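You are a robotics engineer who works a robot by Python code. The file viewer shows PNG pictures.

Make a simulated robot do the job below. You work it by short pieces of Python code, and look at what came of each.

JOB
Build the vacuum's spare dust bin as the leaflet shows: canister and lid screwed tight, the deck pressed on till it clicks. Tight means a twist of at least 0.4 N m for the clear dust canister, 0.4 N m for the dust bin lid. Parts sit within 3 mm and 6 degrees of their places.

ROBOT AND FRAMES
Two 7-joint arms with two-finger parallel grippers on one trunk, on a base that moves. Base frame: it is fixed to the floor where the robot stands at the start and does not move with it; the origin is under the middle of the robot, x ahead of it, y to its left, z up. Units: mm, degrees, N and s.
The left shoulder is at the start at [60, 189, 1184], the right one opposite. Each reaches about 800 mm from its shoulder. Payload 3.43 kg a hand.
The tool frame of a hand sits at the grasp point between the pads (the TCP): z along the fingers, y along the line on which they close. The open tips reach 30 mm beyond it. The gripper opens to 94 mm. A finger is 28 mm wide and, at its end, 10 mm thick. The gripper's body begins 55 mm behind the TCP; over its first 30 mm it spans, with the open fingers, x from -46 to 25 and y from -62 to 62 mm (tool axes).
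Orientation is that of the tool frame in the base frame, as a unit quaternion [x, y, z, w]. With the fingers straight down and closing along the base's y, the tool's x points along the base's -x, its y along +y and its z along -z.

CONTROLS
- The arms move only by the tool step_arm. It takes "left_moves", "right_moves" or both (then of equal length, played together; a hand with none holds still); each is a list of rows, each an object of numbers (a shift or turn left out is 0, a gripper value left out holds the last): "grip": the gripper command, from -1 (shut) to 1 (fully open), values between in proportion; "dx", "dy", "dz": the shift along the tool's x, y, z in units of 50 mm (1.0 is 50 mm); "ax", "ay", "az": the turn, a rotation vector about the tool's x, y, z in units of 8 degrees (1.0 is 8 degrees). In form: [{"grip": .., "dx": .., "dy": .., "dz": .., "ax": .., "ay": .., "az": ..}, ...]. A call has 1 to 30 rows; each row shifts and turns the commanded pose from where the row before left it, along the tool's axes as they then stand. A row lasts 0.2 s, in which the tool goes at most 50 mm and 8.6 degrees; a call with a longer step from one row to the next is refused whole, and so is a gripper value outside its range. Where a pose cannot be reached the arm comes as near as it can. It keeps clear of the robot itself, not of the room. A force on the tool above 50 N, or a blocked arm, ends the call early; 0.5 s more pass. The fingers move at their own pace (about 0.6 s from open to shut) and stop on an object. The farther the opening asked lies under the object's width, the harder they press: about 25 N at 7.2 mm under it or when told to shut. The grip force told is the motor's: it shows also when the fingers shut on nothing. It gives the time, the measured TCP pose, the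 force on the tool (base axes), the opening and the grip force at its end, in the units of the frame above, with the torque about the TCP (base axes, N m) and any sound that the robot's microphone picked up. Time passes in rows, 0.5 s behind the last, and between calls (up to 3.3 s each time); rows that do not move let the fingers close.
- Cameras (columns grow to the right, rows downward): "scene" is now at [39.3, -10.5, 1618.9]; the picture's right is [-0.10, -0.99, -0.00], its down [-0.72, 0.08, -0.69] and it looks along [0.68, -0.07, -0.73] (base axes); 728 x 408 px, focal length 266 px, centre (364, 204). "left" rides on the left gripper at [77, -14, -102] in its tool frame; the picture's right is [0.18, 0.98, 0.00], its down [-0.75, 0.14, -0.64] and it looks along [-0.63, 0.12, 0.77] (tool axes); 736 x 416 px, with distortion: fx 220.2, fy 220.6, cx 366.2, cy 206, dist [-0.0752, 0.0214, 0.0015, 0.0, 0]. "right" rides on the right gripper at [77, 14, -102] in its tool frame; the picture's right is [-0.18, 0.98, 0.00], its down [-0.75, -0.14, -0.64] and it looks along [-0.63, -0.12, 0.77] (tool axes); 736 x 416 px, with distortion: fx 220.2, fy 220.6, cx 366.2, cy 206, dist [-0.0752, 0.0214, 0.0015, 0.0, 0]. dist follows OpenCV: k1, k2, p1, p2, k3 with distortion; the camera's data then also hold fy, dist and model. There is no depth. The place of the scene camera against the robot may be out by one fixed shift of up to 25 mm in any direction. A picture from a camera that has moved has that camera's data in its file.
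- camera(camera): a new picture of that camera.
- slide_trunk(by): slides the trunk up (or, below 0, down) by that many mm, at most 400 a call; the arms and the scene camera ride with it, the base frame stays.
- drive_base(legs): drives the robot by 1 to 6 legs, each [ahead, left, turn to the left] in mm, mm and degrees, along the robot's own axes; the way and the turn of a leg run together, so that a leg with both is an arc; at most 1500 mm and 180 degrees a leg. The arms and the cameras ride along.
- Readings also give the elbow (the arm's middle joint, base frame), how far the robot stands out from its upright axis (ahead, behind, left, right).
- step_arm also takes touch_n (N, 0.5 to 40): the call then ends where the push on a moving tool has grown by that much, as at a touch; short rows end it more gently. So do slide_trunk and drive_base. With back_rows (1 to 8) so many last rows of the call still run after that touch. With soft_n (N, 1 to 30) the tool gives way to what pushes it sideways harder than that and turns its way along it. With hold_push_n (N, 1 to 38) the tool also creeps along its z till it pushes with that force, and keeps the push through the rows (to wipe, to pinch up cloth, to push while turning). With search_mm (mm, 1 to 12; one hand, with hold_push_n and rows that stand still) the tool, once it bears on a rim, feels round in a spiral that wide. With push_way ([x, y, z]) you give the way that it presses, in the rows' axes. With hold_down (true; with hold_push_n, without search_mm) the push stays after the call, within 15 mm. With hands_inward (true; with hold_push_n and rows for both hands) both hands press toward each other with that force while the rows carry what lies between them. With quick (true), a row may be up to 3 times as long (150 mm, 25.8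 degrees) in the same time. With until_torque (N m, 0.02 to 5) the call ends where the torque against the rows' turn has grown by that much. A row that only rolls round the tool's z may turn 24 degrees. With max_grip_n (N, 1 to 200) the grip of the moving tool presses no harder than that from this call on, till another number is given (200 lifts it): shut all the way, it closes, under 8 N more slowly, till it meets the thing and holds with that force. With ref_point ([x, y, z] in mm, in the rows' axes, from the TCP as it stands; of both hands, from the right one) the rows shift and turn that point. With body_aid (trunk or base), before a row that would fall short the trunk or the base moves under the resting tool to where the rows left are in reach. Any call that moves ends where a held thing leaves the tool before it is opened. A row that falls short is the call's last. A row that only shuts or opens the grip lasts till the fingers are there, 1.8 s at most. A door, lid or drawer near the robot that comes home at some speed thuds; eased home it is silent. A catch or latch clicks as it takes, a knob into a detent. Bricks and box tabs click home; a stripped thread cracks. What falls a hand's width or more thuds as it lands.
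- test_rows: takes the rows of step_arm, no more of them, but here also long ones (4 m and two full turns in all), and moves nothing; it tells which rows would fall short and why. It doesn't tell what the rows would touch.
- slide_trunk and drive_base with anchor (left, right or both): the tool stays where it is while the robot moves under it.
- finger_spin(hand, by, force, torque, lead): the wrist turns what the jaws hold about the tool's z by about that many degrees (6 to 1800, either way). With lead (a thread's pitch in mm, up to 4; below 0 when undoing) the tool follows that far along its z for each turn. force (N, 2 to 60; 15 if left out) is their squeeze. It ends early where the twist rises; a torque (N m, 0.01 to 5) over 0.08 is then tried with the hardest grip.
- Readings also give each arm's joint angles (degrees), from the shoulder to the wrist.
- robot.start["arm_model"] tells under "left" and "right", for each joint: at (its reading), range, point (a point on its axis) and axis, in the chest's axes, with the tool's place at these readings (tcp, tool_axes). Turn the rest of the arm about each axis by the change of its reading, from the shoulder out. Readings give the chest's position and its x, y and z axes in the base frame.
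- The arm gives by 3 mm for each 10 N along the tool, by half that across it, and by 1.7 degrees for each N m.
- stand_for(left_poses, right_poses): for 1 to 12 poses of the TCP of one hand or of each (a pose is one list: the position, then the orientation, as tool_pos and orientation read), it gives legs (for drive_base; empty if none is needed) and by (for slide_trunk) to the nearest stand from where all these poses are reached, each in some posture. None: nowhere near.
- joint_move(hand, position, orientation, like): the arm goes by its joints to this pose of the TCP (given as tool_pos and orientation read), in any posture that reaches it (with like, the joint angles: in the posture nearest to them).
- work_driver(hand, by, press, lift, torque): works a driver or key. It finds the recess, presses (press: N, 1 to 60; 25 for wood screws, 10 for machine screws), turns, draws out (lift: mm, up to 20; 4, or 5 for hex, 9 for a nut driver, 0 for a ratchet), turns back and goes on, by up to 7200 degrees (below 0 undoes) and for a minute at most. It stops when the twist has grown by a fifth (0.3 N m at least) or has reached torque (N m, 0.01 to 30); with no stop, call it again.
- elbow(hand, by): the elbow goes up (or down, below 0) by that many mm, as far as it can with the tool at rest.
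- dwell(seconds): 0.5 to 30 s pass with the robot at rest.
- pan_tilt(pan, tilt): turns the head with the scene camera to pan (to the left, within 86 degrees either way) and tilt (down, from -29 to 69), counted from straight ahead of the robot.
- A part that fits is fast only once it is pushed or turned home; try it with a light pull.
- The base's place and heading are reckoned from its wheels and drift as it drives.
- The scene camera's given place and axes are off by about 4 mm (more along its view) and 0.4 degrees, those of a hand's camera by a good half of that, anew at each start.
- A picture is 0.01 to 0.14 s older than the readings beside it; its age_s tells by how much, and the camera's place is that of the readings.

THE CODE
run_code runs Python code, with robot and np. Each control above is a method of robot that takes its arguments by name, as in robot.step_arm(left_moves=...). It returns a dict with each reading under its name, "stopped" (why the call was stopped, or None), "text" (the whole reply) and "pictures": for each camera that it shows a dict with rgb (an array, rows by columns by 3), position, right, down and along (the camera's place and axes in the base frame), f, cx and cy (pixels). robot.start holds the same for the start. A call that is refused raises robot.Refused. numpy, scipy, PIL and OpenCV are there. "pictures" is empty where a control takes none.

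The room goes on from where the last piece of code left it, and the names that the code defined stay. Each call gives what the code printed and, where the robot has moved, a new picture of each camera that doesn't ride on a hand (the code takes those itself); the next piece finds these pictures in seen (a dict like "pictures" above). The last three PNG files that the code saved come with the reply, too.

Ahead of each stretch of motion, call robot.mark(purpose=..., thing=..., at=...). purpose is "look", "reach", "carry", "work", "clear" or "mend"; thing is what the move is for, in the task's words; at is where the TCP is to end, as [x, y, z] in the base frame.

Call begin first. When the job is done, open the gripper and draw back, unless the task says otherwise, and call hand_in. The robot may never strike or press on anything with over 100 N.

Request:
begin()

```text
The code runs in /workdir/runs/start0.
time: 0.0
left_tool_pos: [389.1, 140.9, 1100.5]
left_orientation: [0.0, 1.0, 0.0, -0.001]
left_contact_force: [-0.2, 1.0, 0.2]
left_moment: [-0.01, 0.03, 0.0]
left_finger_gap: 94.5
left_grasp_force: 0.2
left_joint angles: [-8.2, 7.5, 16.0, 111.6, 0.0, 44.9, 8.2]
left_elbow: [173.2, 172.9, 1476.2]
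right_tool_pos: [350.3, -219.8, 1166.7]
right_orientation: [0.0, 1.0, 0.001, 0.0]
right_contact_force: [-0.1, -0.5, -0.1]
right_moment: [-0.02, 0.03, -0.01]
right_finger_gap: 94.0
right_grasp_force: 0.0
right_joint angles: [6.1, 1.9, 1.5, 121.6, 0.1, 55.0, -6.2]
right_elbow: [110.8, -193.3, 1500.4]
trunk travel left (down, up): [-756.0, 234.0]
robot x, y, heading: [1.0, 2.9, -0.1]
stands out: [436.0, 230.0, 263.0, 282.0]
chest position: [1.2, -1.6, 1185.4]
chest axes: [[1.0, 0.0, -0.001], [0.0, 1.0, 0.0002], [0.001, -0.0002, 1.0]]
head pan, tilt: [-6.0, 46.4]
at 0 s; pictures: scene
```

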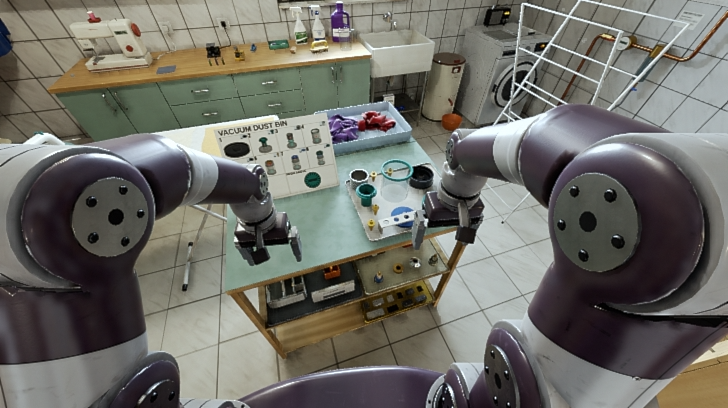

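```python
from PIL import Image
import numpy as np, cv2
print(robot.start.keys())
def save(img,name,box=None,scale=1):
    im=Image.fromarray(img)
    if box: im=im.crop(box)
    if scale!=1: im=im.resize((int(im.width*scale),int(im.height*scale)),Image.LANCZOS)
    im.save(name)
s=robot.camera(camera='scene')['pictures']['scene']
l=robot.camera(camera='left')['pictures']['left']
r=robot.camera(camera='right')['pictures']['right']
print({k:v for k,v in s.items() if k!='rgb'})
print({k:v for k,v in l.items() if k!='rgb'})
save(s['rgb'],'s.png',(200,100,470,270),5)
save(l['rgb'],'l.png',None,2)
save(r['rgb'],'r.png',None,2)
```

```text
dict_keys(['stopped', 'text', 'time', 'left_tool_pos', 'left_orientation', 'left_contact_force', 'left_moment', 'left_finger_gap', 'left_grasp_force', 'left_joint angles', 'left_elbow', 'right_tool_pos', 'right_orientation', 'right_contact_force', 'right_moment', 'right_finger_gap', 'right_grasp_force', 'right_joint angles', 'right_elbow', 'trunk travel left (down, up)', 'robot x, y, heading', 'stands out', 'chest position', 'chest axes', 'head pan, tilt', 'pictures', 'arm_model'])
{'position': array([  39.3,  -10.5, 1618.9]), 'right': array([-1.038e-01, -9.946e-01, -1.000e-04]), 'down': array([-0.7212,  0.0753, -0.6886]), 'along': array([ 0.6849, -0.0714, -0.7252]), 'f': 266.4, 'cx': 364.0, 'cy': 204.0, 'age_s': 0.083}
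{'position': array([ 310.4,  126.8, 1203.1]), 'right': array([-1.837e-01,  9.830e-01,  9.000e-04]), 'down': array([0.7543, 0.1404, 0.6413]), 'along': array([ 0.6302,  0.1186, -0.7673]), 'f': 220.2, 'cx': 366.2, 'cy': 206.0, 'fy': 220.6, 'dist': array([-0.0752,  0.0214,  0.0015,  0.    ,  0.    ]), 'model': 'radial', 'age_s': 0.096}
at 0 s; pictures: s.png, l.png, r.png
```

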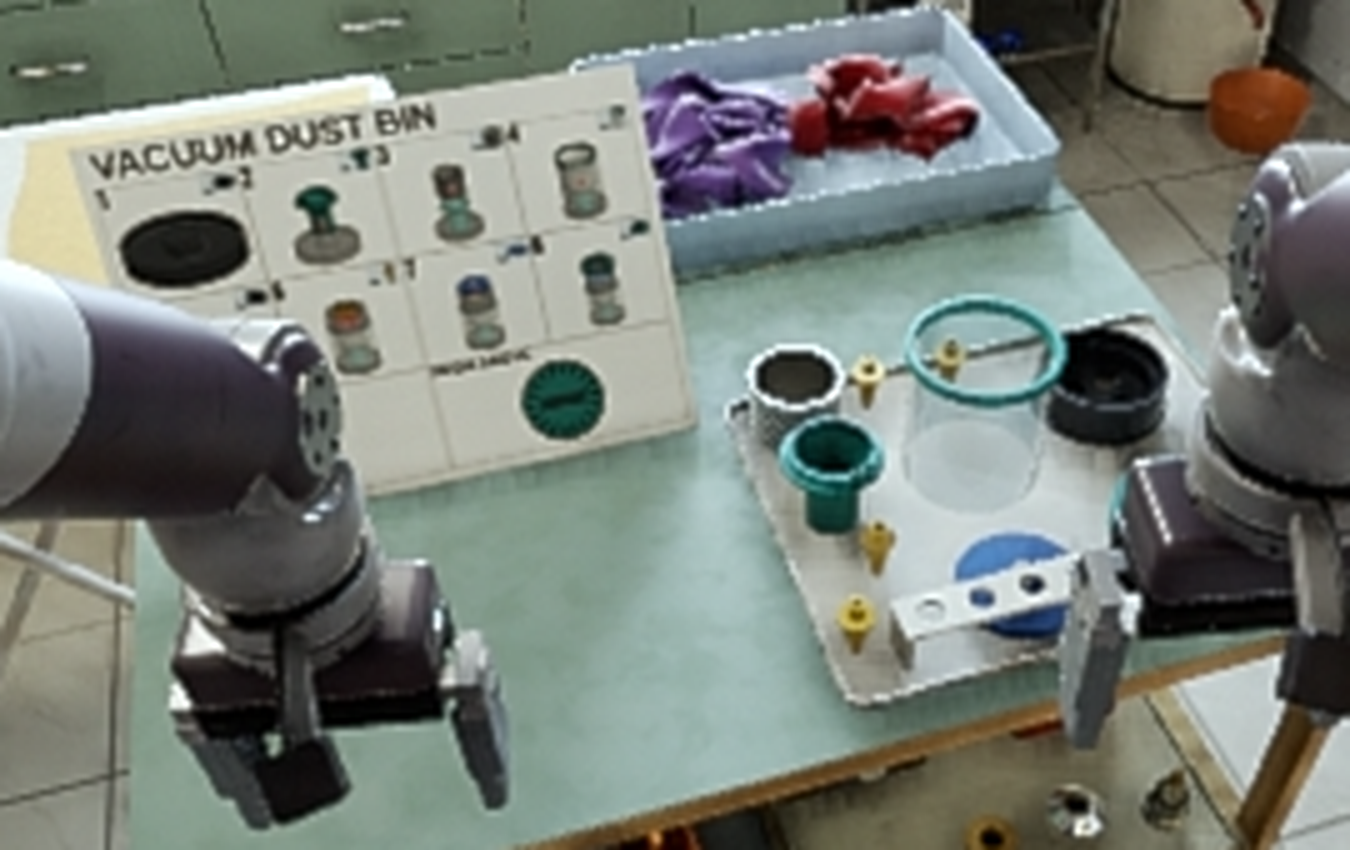

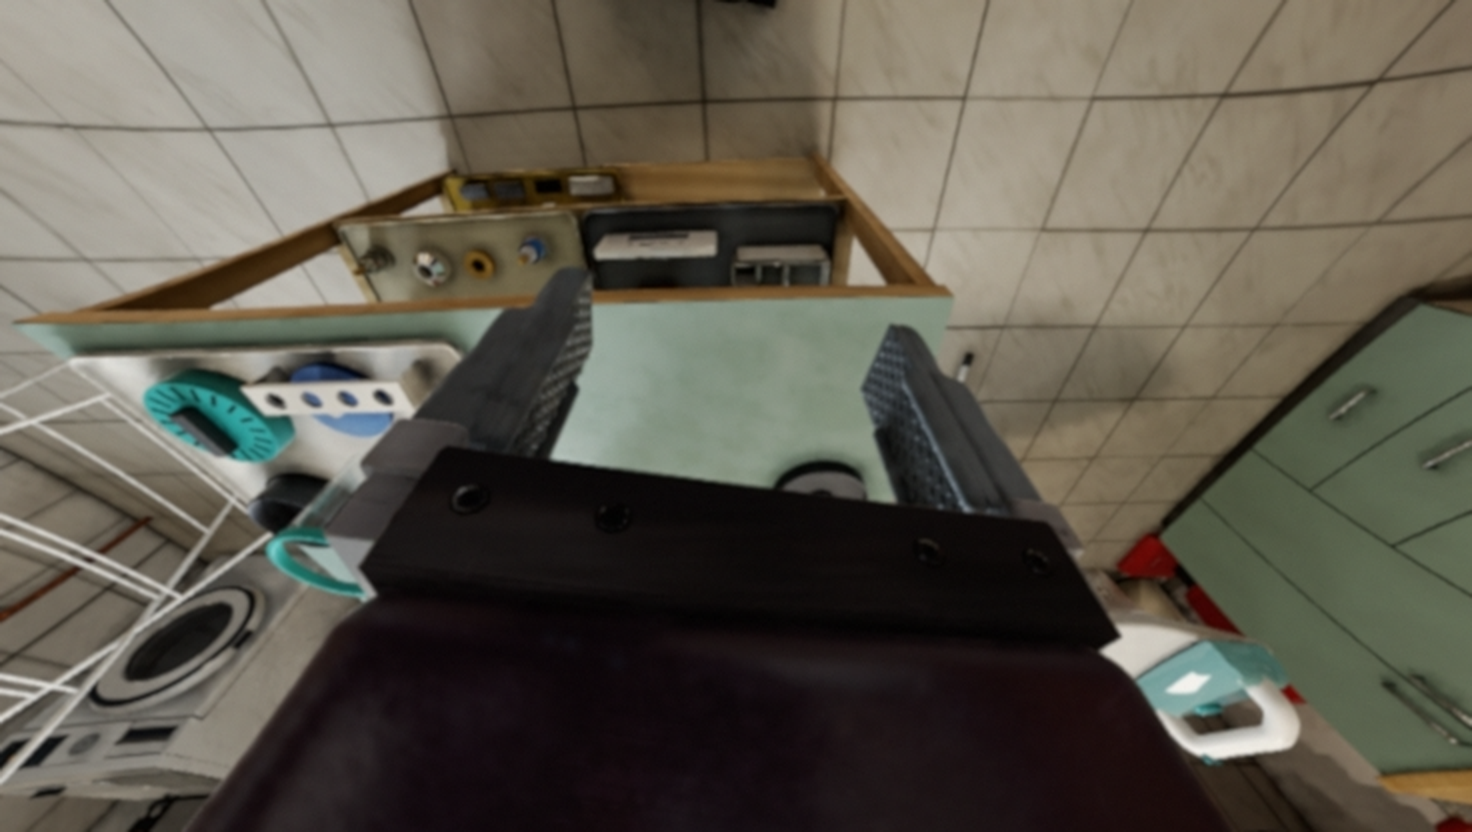

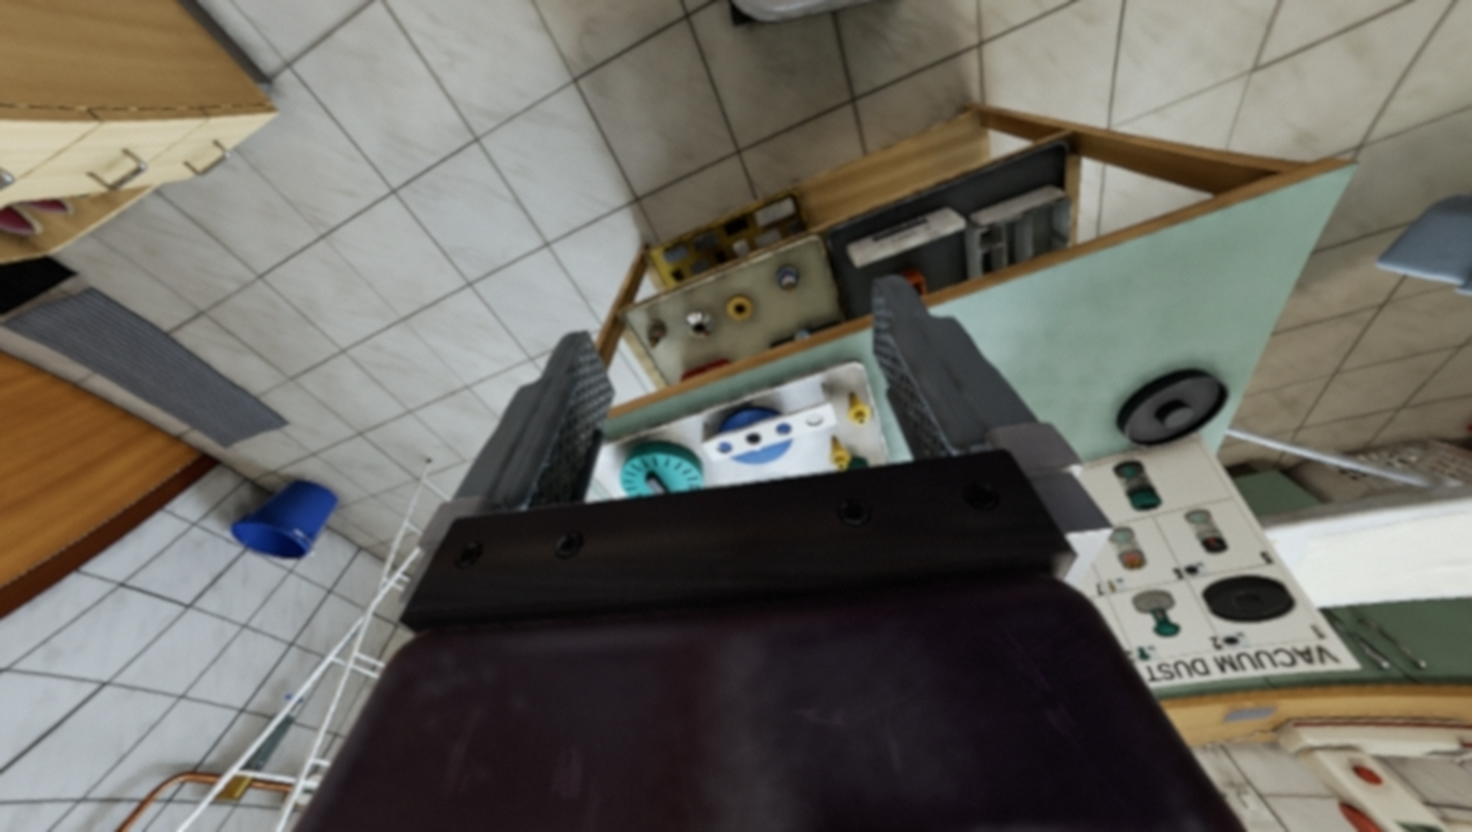

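```python
from scipy.spatial.transform import Rotation as Rot
def ray(p,u,v):
    if 'dist' in p:
        K=np.array([[p['f'],0,p['cx']],[0,p['fy'],p['cy']],[0,0,1.]])
        x,y=cv2.undistortPointsIter(np.array([[[u,v]]],float),K,np.array(p['dist'],float),None,None,(cv2.TERM_CRITERIA_COUNT|cv2.TERM_CRITERIA_EPS,50,1e-9))[0,0]
    else:
        x=(u-p['cx'])/p['f'];y=(v-p['cy'])/p['f']
    d=x*np.array(p['right'])+y*np.array(p['down'])+np.array(p['along'])
    return np.array(p['position'],float),d/np.linalg.norm(d)
def proj(p,P):
    P=np.atleast_2d(np.array(P,float))-p['position']
    z=P@p['along'];x=P@p['right']/z;y=P@p['down']/z
    if 'dist' in p:
        k1,k2,p1,p2,k3=p['dist'];r2=x*x+y*y;g=1+k1*r2+k2*r2*r2+k3*r2**3
        x,y=x*g+2*p1*x*y+p2*(r2+2*x*x),y*g+p1*(r2+2*y*y)+2*p2*x*y
        return np.stack([p['cx']+p['f']*x,p['cy']+p['fy']*y],1)
    return np.stack([p['cx']+p['f']*x,p['cy']+p['f']*y],1)
def onz(p,u,v,z):
    o,d=ray(p,u,v);return o+d*(z-o[2])/d[2]
def tri(*obs):
    A=np.zeros((3,3));b=np.zeros(3);R=[]
    for p,u,v in obs:
        o,d=ray(p,u,v);M=np.eye(3)-np.outer(d,d);A+=M;b+=M@o;R.append((o,M))
    X=np.linalg.solve(A,b)
    return X.round(1),[round(float(np.linalg.norm(M@(X-o))),1) for o,M in R]
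np.set_printoptions(suppress=True,precision=2)
s0,l0,r0=s,l,r
print('corner',tri((s,225,292),(l,475,148),(r,677,81.5)))
print('hole1',tri((s,200+931/5,100+607/5),(l,383/2,398/2),(r,814/2,420/2)))
print('hole3',tri((s,200+1032/5,100+583/5),(l,312/2,400/2),(r,754/2,438/2)))
print('lid',tri((l,205/2,430/2),(r,655/2,483/2)))
save(s['rgb'],'s.png',(205,105,345,205),10)
save(s['rgb'],'s2.png',(335,150,445,250),12)
save(r['rgb'][::-1,::-1].copy(),'r.png',(736-700,416-350,736-520,416-170),7)
```

```text
corner (array([462. , 387.5, 795.7]), [11.7, 9.9, 2.1])
hole1 (array([ 636.6, -164.9,  871.6]), [14.8, 8.0, 7.4])
hole3 (array([ 650.9, -240.8,  873.1]), [13.5, 7.1, 7.1])
lid (array([ 724.8, -400.2,  857.2]), [2.2, 2.2])
at 0 s; pictures: s.png, s2.png, r.png
```

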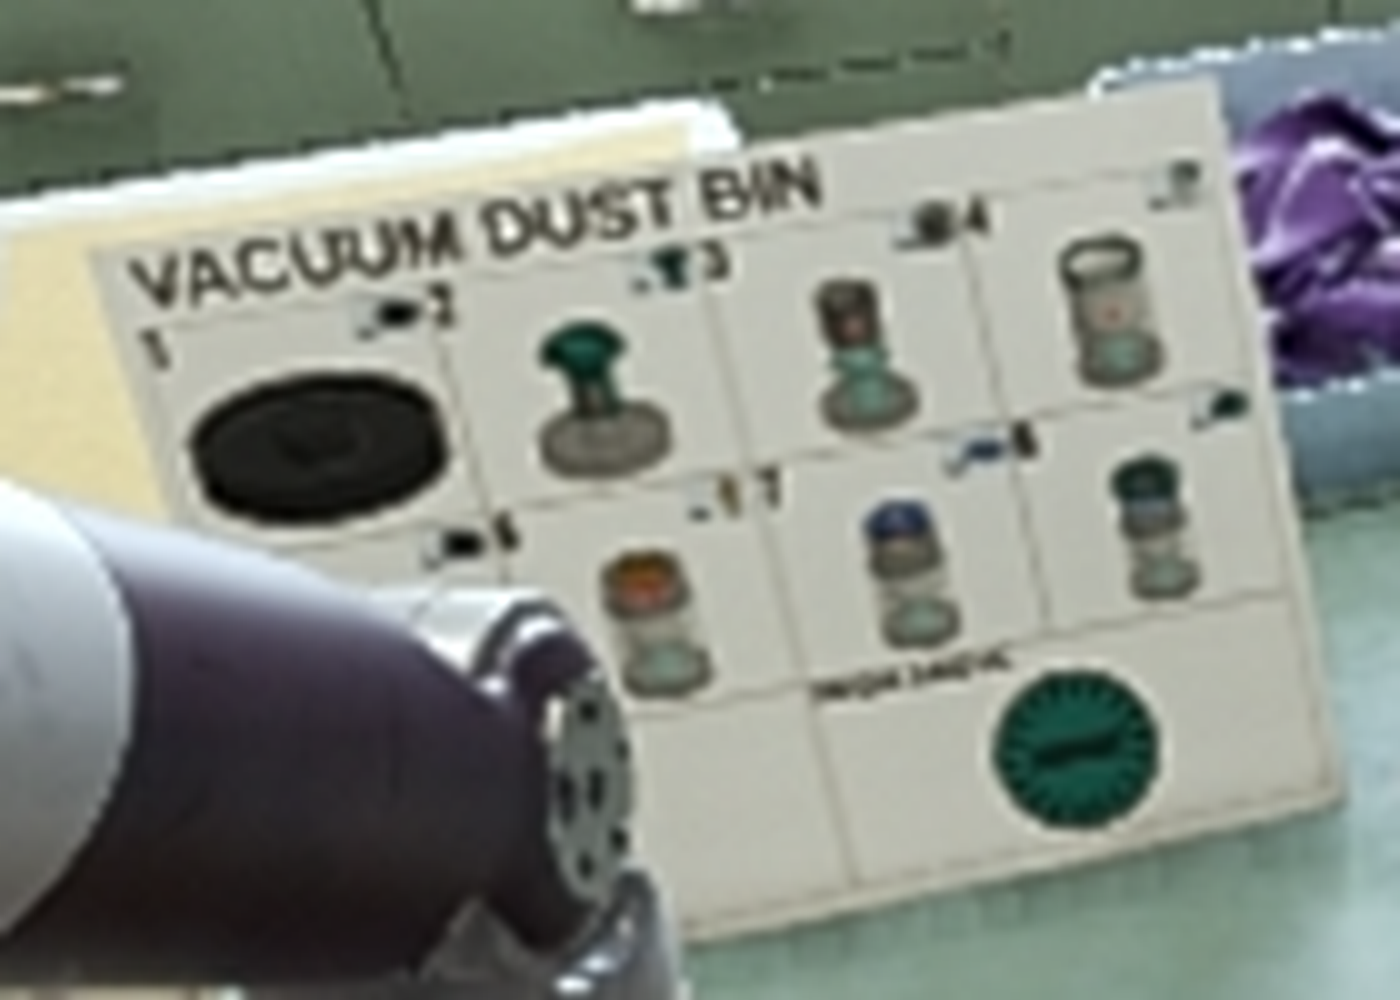

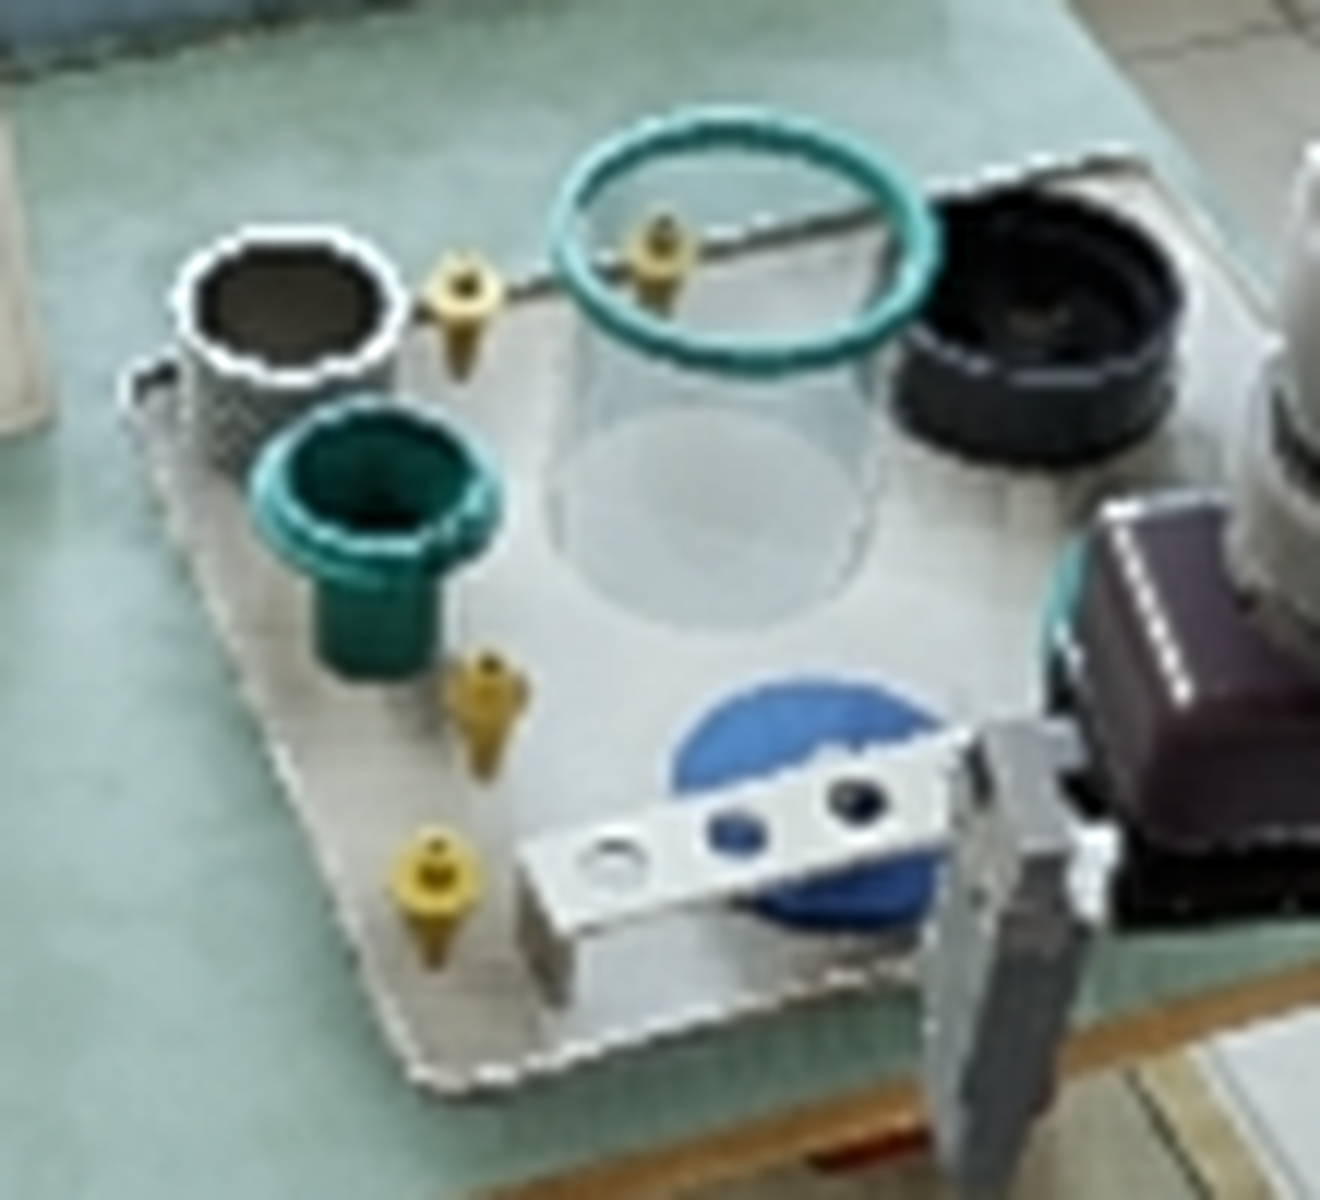

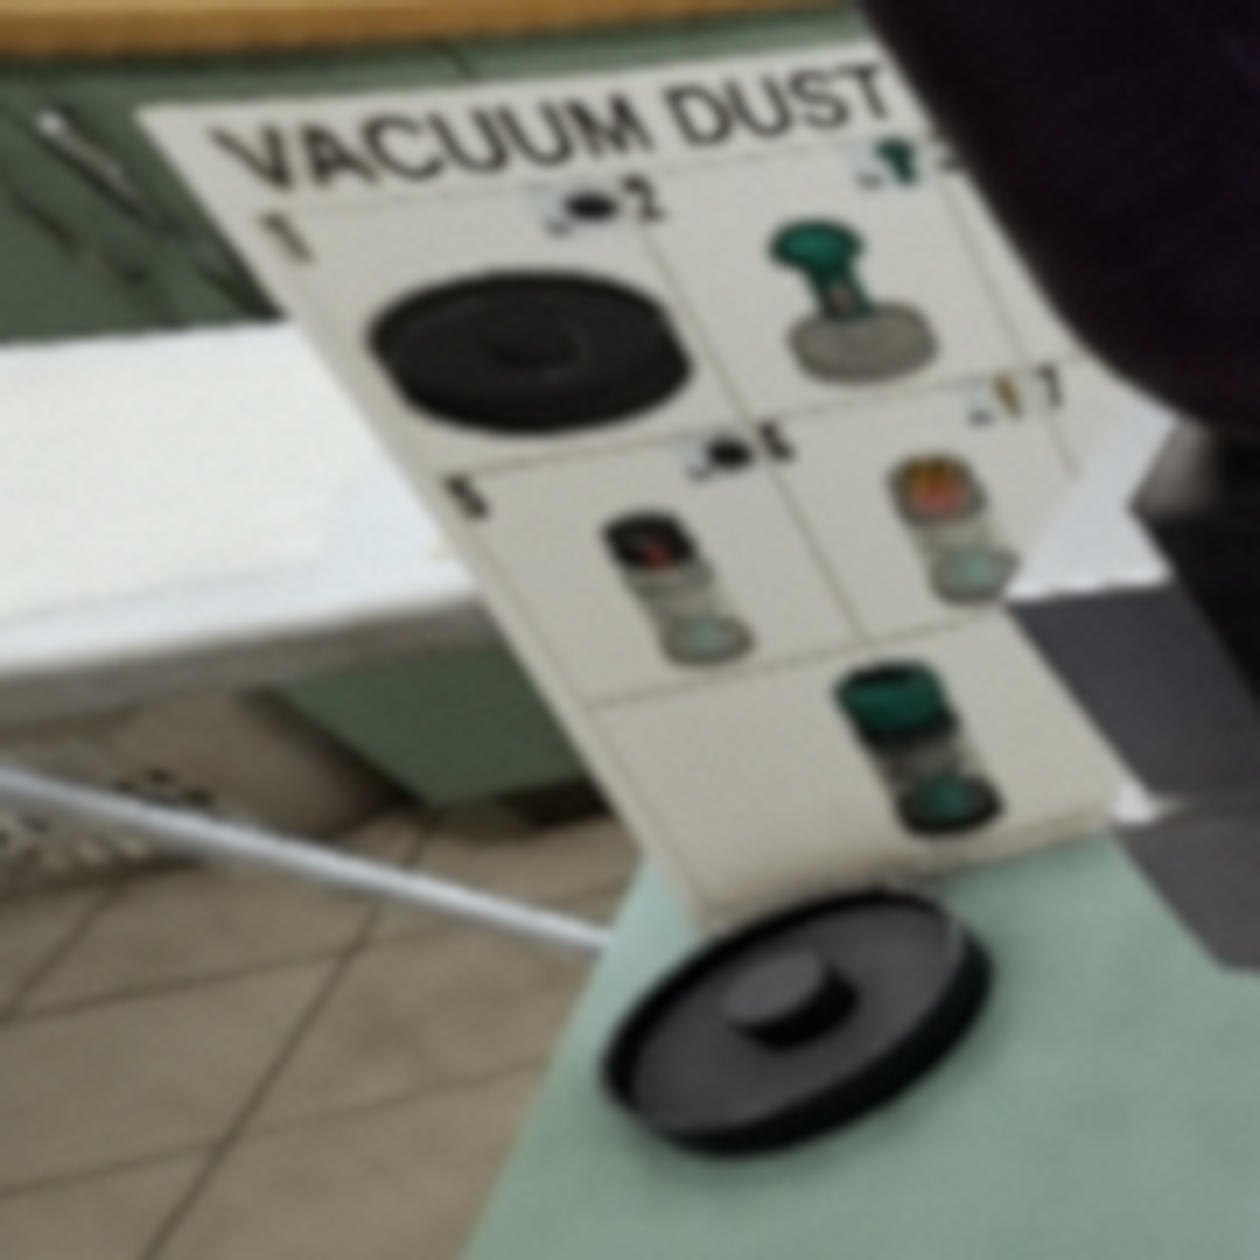

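```python
import pprint
pprint.pprint(robot.start['arm_model'])
print('corner LR',tri((l,475,148),(r,677,81.5)))
print('hole1',tri((l,383/2,398/2),(r,814/2,420/2)))
print('hole2',tri((l,347/2,399/2),(r,784/2,429/2)))
print('hole3',tri((l,312/2,400/2),(r,754/2,438/2)))
print('hole4',tri((l,276/2,401/2),(r,724/2,447/2)))
print('traycorner',tri((l,449/2,342/2),(r,862/2,362/2)))
for z in (800,820):
  print(z)
  for n,(u,v) in dict(FL=(225,292),FR=(480,221),BL=(228,130),trayFL=(370,241),trayBL=(345,182),trayBR=(430,163),leafBR=(339,185)).items():
    print(n,onz(s,u,v,z))
  print('base',onz(r,1172/2,406/2,z+10),'FR',onz(l,10,161,z))
save(l['rgb'],'l.png',(0,140,260,310),5)
save(r['rgb'],'r.png',(280,150,480,260),7)
```

```text
{'left': {'at': [-8.2, 7.48, 15.96, 111.63, -0.01, 44.94, 8.2],
          'axis': [[-0.001, 0.0002, 1.0],
                   [0.1426, 0.9898, 0.0],
                   [0.1426, 0.9898, 0.0],
                   [0.1426, 0.9898, 0.0],
                   [-0.6998, 0.1009, 0.7072],
                   [0.1427, 0.9898, 0.0],
                   [-0.001, 0.0001, 1.0]],
          'point': [[58.9, 189.0, -99.6],
                    [58.8, 189.1, 0.4],
                    [79.1, 186.1, 157.9],
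                    [173.0, 172.6, 289.8],
                    [257.8, 160.4, 253.1],
                    [386.6, 141.8, 123.1],
                    [386.6, 141.8, 53.1]],
          'range': [[-129.0, 129.0],
                    [-18.0, 155.0],
                    [-26.0, 95.0],
                    [2.0, 147.0],
                    [-164.0, 164.0],
                    [-115.0, 55.0],
                    [-172.0, 172.0]],
          'slides': [False, False, False, False, False, False, False],
          'tcp': [386.8, 141.8, -81.9],
          'tool_axes': [[-1.0, 0.0, -0.001],
                        [0.0, 1.0, -0.0001],
                        [0.001, -0.0001, -1.0]]},
 'right': {'at': [6.09, 1.91, 1.52, 121.56, 0.05, 55.0, -6.16],
           'axis': [[0.001, -0.0002, -1.0],
                    [0.1061, 0.9944, -0.0001],
                    [0.1061, 0.9944, -0.0001],
                    [0.1061, 0.9944, -0.0001],
                    [0.8152, -0.0871, -0.5726],
                    [0.1066, 0.9943, 0.0007],
                    [0.0012, 0.0005, -1.0]],
           'point': [[58.9, -188.6, -99.5],
                     [58.8, -188.6, 0.5],
                     [63.9, -189.1, 159.2],
                     [107.6, -193.8, 315.6],
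                     [197.9, -203.4, 294.5],
                     [347.9, -219.4, 189.2],
                     [348.0, -219.4, 119.2]],
           'range': [[-129.0, 129.0],
                     [-18.0, 155.0],
                     [-26.0, 95.0],
                     [2.0, 147.0],
                     [-164.0, 164.0],
                     [-115.0, 55.0],
                     [-172.0, 172.0]],
           'slides': [False, False, False, False, False, False, False],
           'tcp': [348.1, -219.3, -15.8],
           'tool_axes': [[-1.0, -0.0007, -0.0012],
                         [-0.0007, 1.0, 0.0005],
                         [0.0012, 0.0005, -1.0]]}}
corner LR (array([453. , 370.4, 807.4]), [2.0, 2.0])
hole1 (array([ 633.6, -171.3,  867.4]), [1.2, 1.2])
hole2 (array([ 640.4, -208.7,  868.8]), [1.1, 1.1])
hole3 (array([ 648.9, -247.2,  868.3]), [1.1, 1.1])
hole4 (array([ 657.9, -287.2,  867.8]), [1.2, 1.2])
traycorner (array([ 577.1, -107.3,  838.2]), [3.5, 3.5])
800
FL [469.83 395.62 800.  ]
FR [ 671.35 -542.47  800.  ]
BL [1478.43  626.74  800.  ]
trayFL [620.32 -93.65 800.  ]
trayBL [960.56 -18.69 800.  ]
trayBR [1057.8 -446.1  800. ]
leafBR [942.99   9.57 800.  ]
base [755.17 343.93 810.  ] FR [ 654.93 -569.13  800.  ]
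820
FL [459.31 385.7  820.  ]
FR [ 655.91 -529.48  820.  ]
BL [1443.29  611.17  820.  ]
trayFL [606.13 -91.61 820.  ]
trayBL [938.06 -18.49 820.  ]
trayBR [1032.92 -435.46  820.  ]
leafBR [920.92   9.08 820.  ]
base [734.21 320.05 830.  ] FR [ 637.84 -534.6   820.  ]
at 0 s; pictures: l.png, r.png
```

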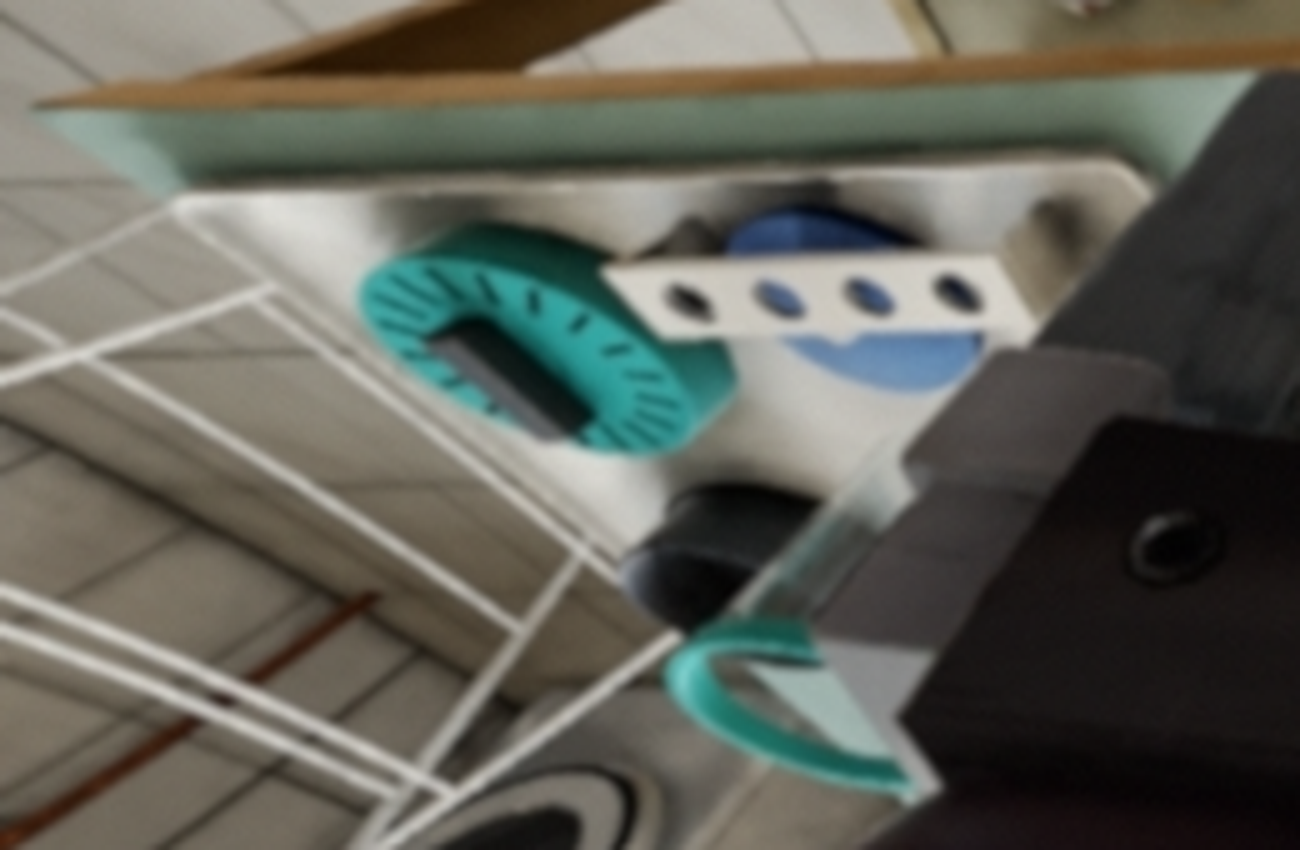

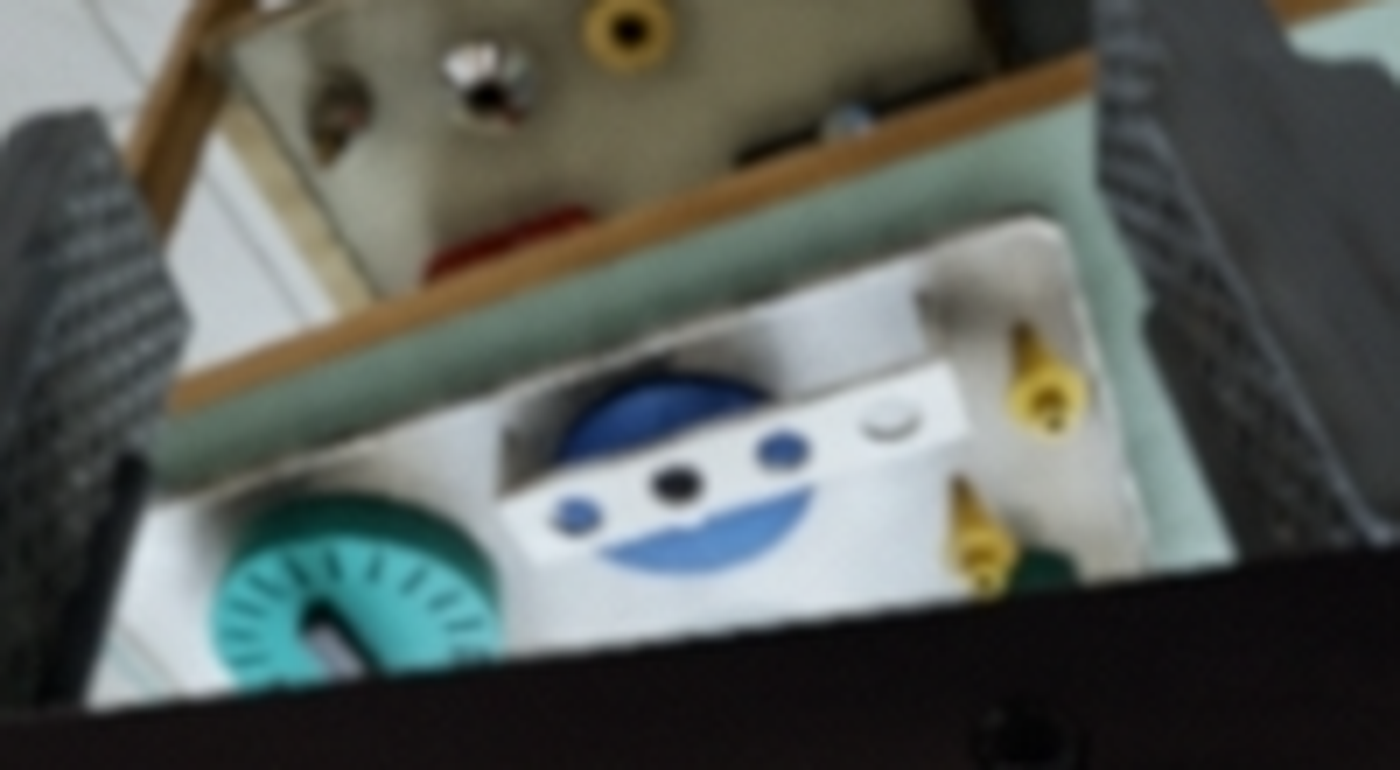

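```python
for z in (0,100,200,300):
    print(z,onz(r,385,11,z),onz(r,420,5,z),onz(l,380,3,z))
print('leg L floor',onz(r,487,53,0),onz(l,408,75,0),onz(s,284,357,0))
print('leg R floor',onz(r,322,121,0),onz(l,226,85,0),onz(s,436,305,0))
print('low shelf FL',tri((r,489,55),(l,408,78)))
print('mid shelf FL',tri((r,536,66),(l,423,98)))
save(r['rgb'],'r.png',(300,0,700,200),3.5)
save(l['rgb'],'l.png',(140,0,540,200),3.5)
save(s['rgb'],'s.png',(180,200,540,408),4)
```

```text
0 [ 221.14 -108.64    0.  ] [227.29  46.13   0.  ] [208.6  167.26   0.  ]
100 [ 225.26 -116.22  100.  ] [230.92  26.37 100.  ] [217.06 163.89 100.  ]
200 [ 229.37 -123.79  200.  ] [234.55   6.61 200.  ] [225.52 160.53 200.  ]
300 [ 233.49 -131.36  300.  ] [238.18 -13.16 300.  ] [233.99 157.17 300.  ]
leg L floor [463.68 365.06   0.  ] [447.7  360.03   0.  ] [475.38 380.3    0.  ]
leg R floor [ 646.11 -531.55    0.  ] [ 646.35 -528.06    0.  ] [ 668.64 -522.06    0.  ]
low shelf FL (array([459.9, 353.1,  51.4]), [5.9, 5.9])
mid shelf FL (array([459.6, 345.8, 427.5]), [4.4, 4.4])
at 0 s; pictures: r.png, l.png, s.png
```

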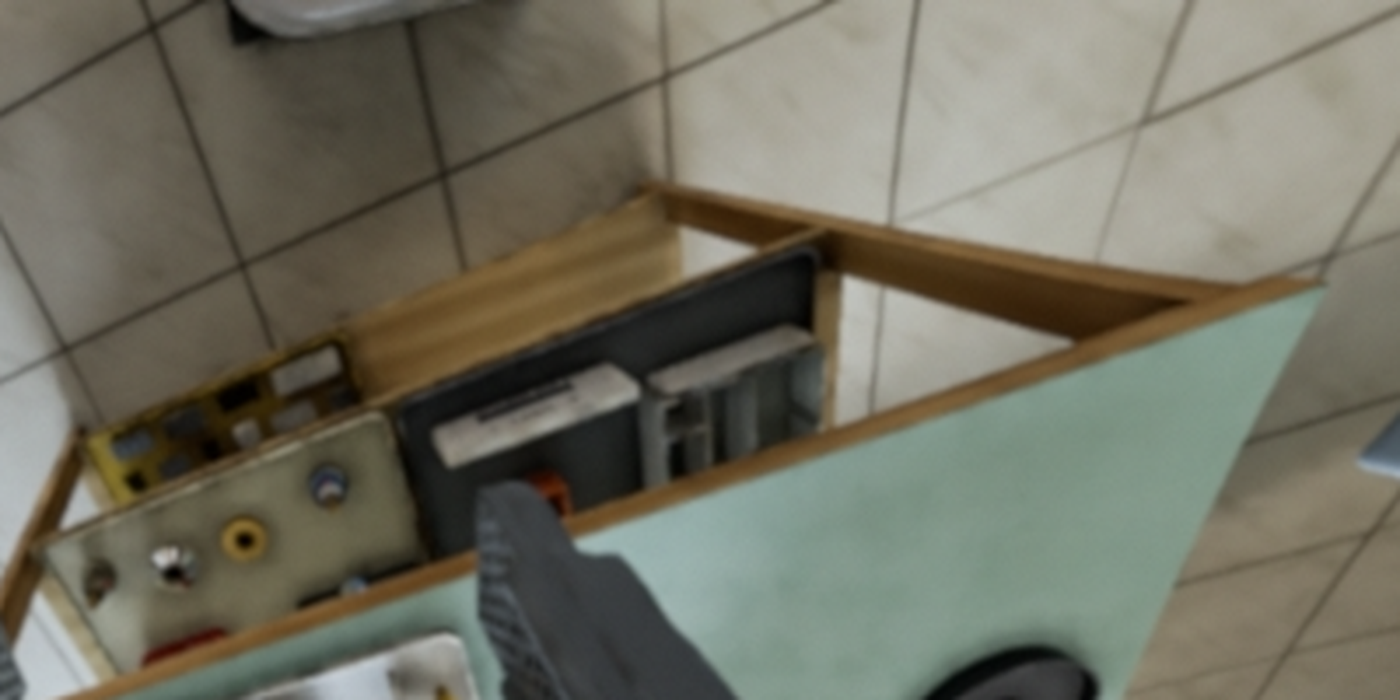

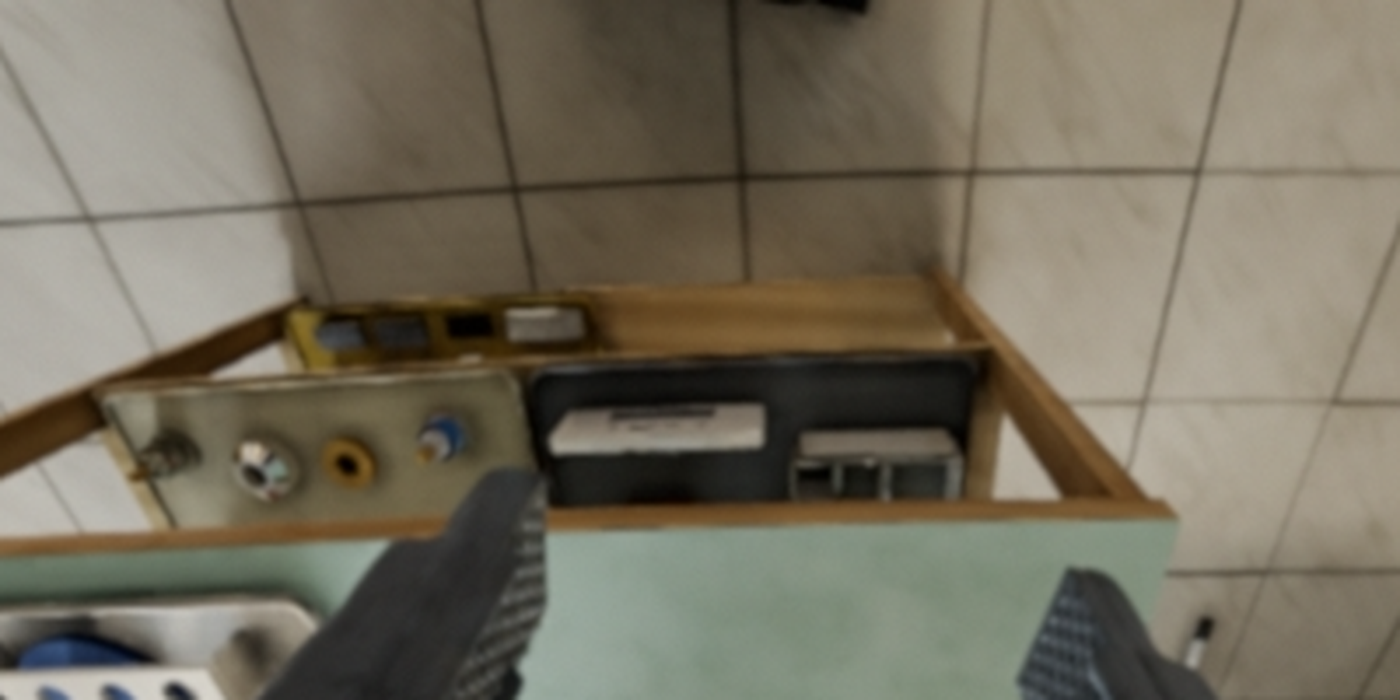

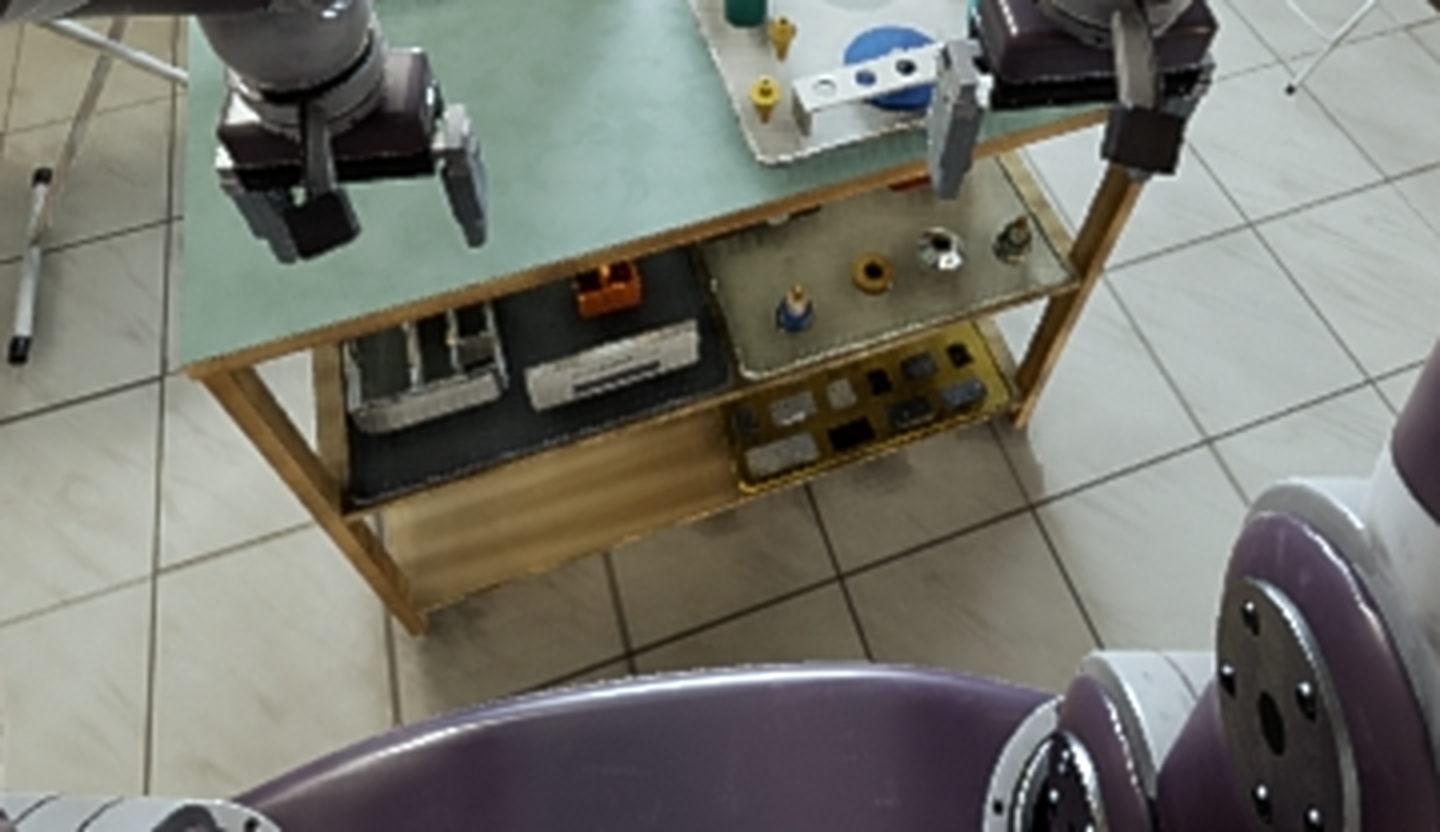

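```python
robot.mark(purpose='reach',thing='dust bin parts',at=[648,24,1100])
o=robot.drive_base(legs=[[274,-228,12.2]])
print(o['text'])
o=robot.pan_tilt(pan=0,tilt=58)
print(o['text'])
def cam(n): return robot.camera(camera=n)['pictures'][n]
s1,l1,r1=cam('scene'),cam('left'),cam('right')
save(s1['rgb'],'s.png',(180,80,540,320),4)
save(l1['rgb'][::-1,::-1].copy(),'l.png',None,2)
save(r1['rgb'][::-1,::-1].copy(),'r.png',None,2)
```

```text
time: 2.7
left_tool_pos: [645.8, 26.5, 1100.2]
left_orientation: [-0.105, 0.995, 0.0, -0.002]
left_contact_force: [0.4, 0.0, -0.1]
left_moment: [0.03, 0.01, -0.01]
left_finger_gap: 94.5
left_grasp_force: 0.0
left_joint angles: [-8.2, 7.6, 15.9, 111.5, 0.0, 45.1, 8.2]
left_elbow: [429.5, 11.6, 1474.7]
right_tool_pos: [682.2, -334.4, 1166.9]
right_orientation: [-0.105, 0.994, 0.0, -0.003]
right_contact_force: [0.1, -0.4, -0.1]
right_moment: [0.0, 0.0, 0.02]
right_finger_gap: 94.0
right_grasp_force: 0.1
right_joint angles: [6.1, 2.0, 1.5, 121.4, 0.1, 55.1, -6.2]
right_elbow: [442.2, -359.9, 1497.6]
trunk travel left (down, up): [-756.0, 234.0]
robot x, y, heading: [292.5, -193.5, 11.8]
stands out: [437.0, 242.0, 265.0, 282.0]
chest position: [296.4, -192.2, 1183.2]
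chest axes: [[0.978, 0.2084, -0.0018], [-0.2084, 0.978, 0.0006], [0.0019, -0.0002, 1.0]]
head pan, tilt: [-6.0, 46.4]
time: 3.9
left_tool_pos: [644.1, 26.3, 1101.5]
left_orientation: [-0.105, 0.995, 0.0, -0.001]
left_contact_force: [-0.1, -0.1, -1.0]
left_moment: [0.02, 0.01, -0.02]
left_finger_gap: 94.5
left_grasp_force: 0.0
left_joint angles: [-8.2, 7.5, 15.9, 111.6, 0.0, 45.1, 8.2]
left_elbow: [429.5, 11.6, 1474.7]
right_tool_pos: [682.3, -334.8, 1167.9]
right_orientation: [-0.105, 0.994, 0.001, -0.002]
right_contact_force: [-0.1, 0.0, 0.2]
right_moment: [0.0, 0.0, -0.01]
right_finger_gap: 94.0
right_grasp_force: 0.1
right_joint angles: [6.1, 2.0, 1.5, 121.5, 0.1, 55.1, -6.2]
right_elbow: [441.7, -362.2, 1500.4]
trunk travel left (down, up): [-756.0, 234.0]
robot x, y, heading: [292.5, -193.4, 11.8]
stands out: [436.0, 242.0, 265.0, 282.0]
chest position: [293.4, -193.5, 1184.1]
chest axes: [[0.978, 0.2084, -0.001], [-0.2084, 0.978, 0.0002], [0.001, 0.0, 1.0]]
head pan, tilt: [0.1, 58.0]
at 4 s; pictures: scene, s.png, l.png, r.png
```

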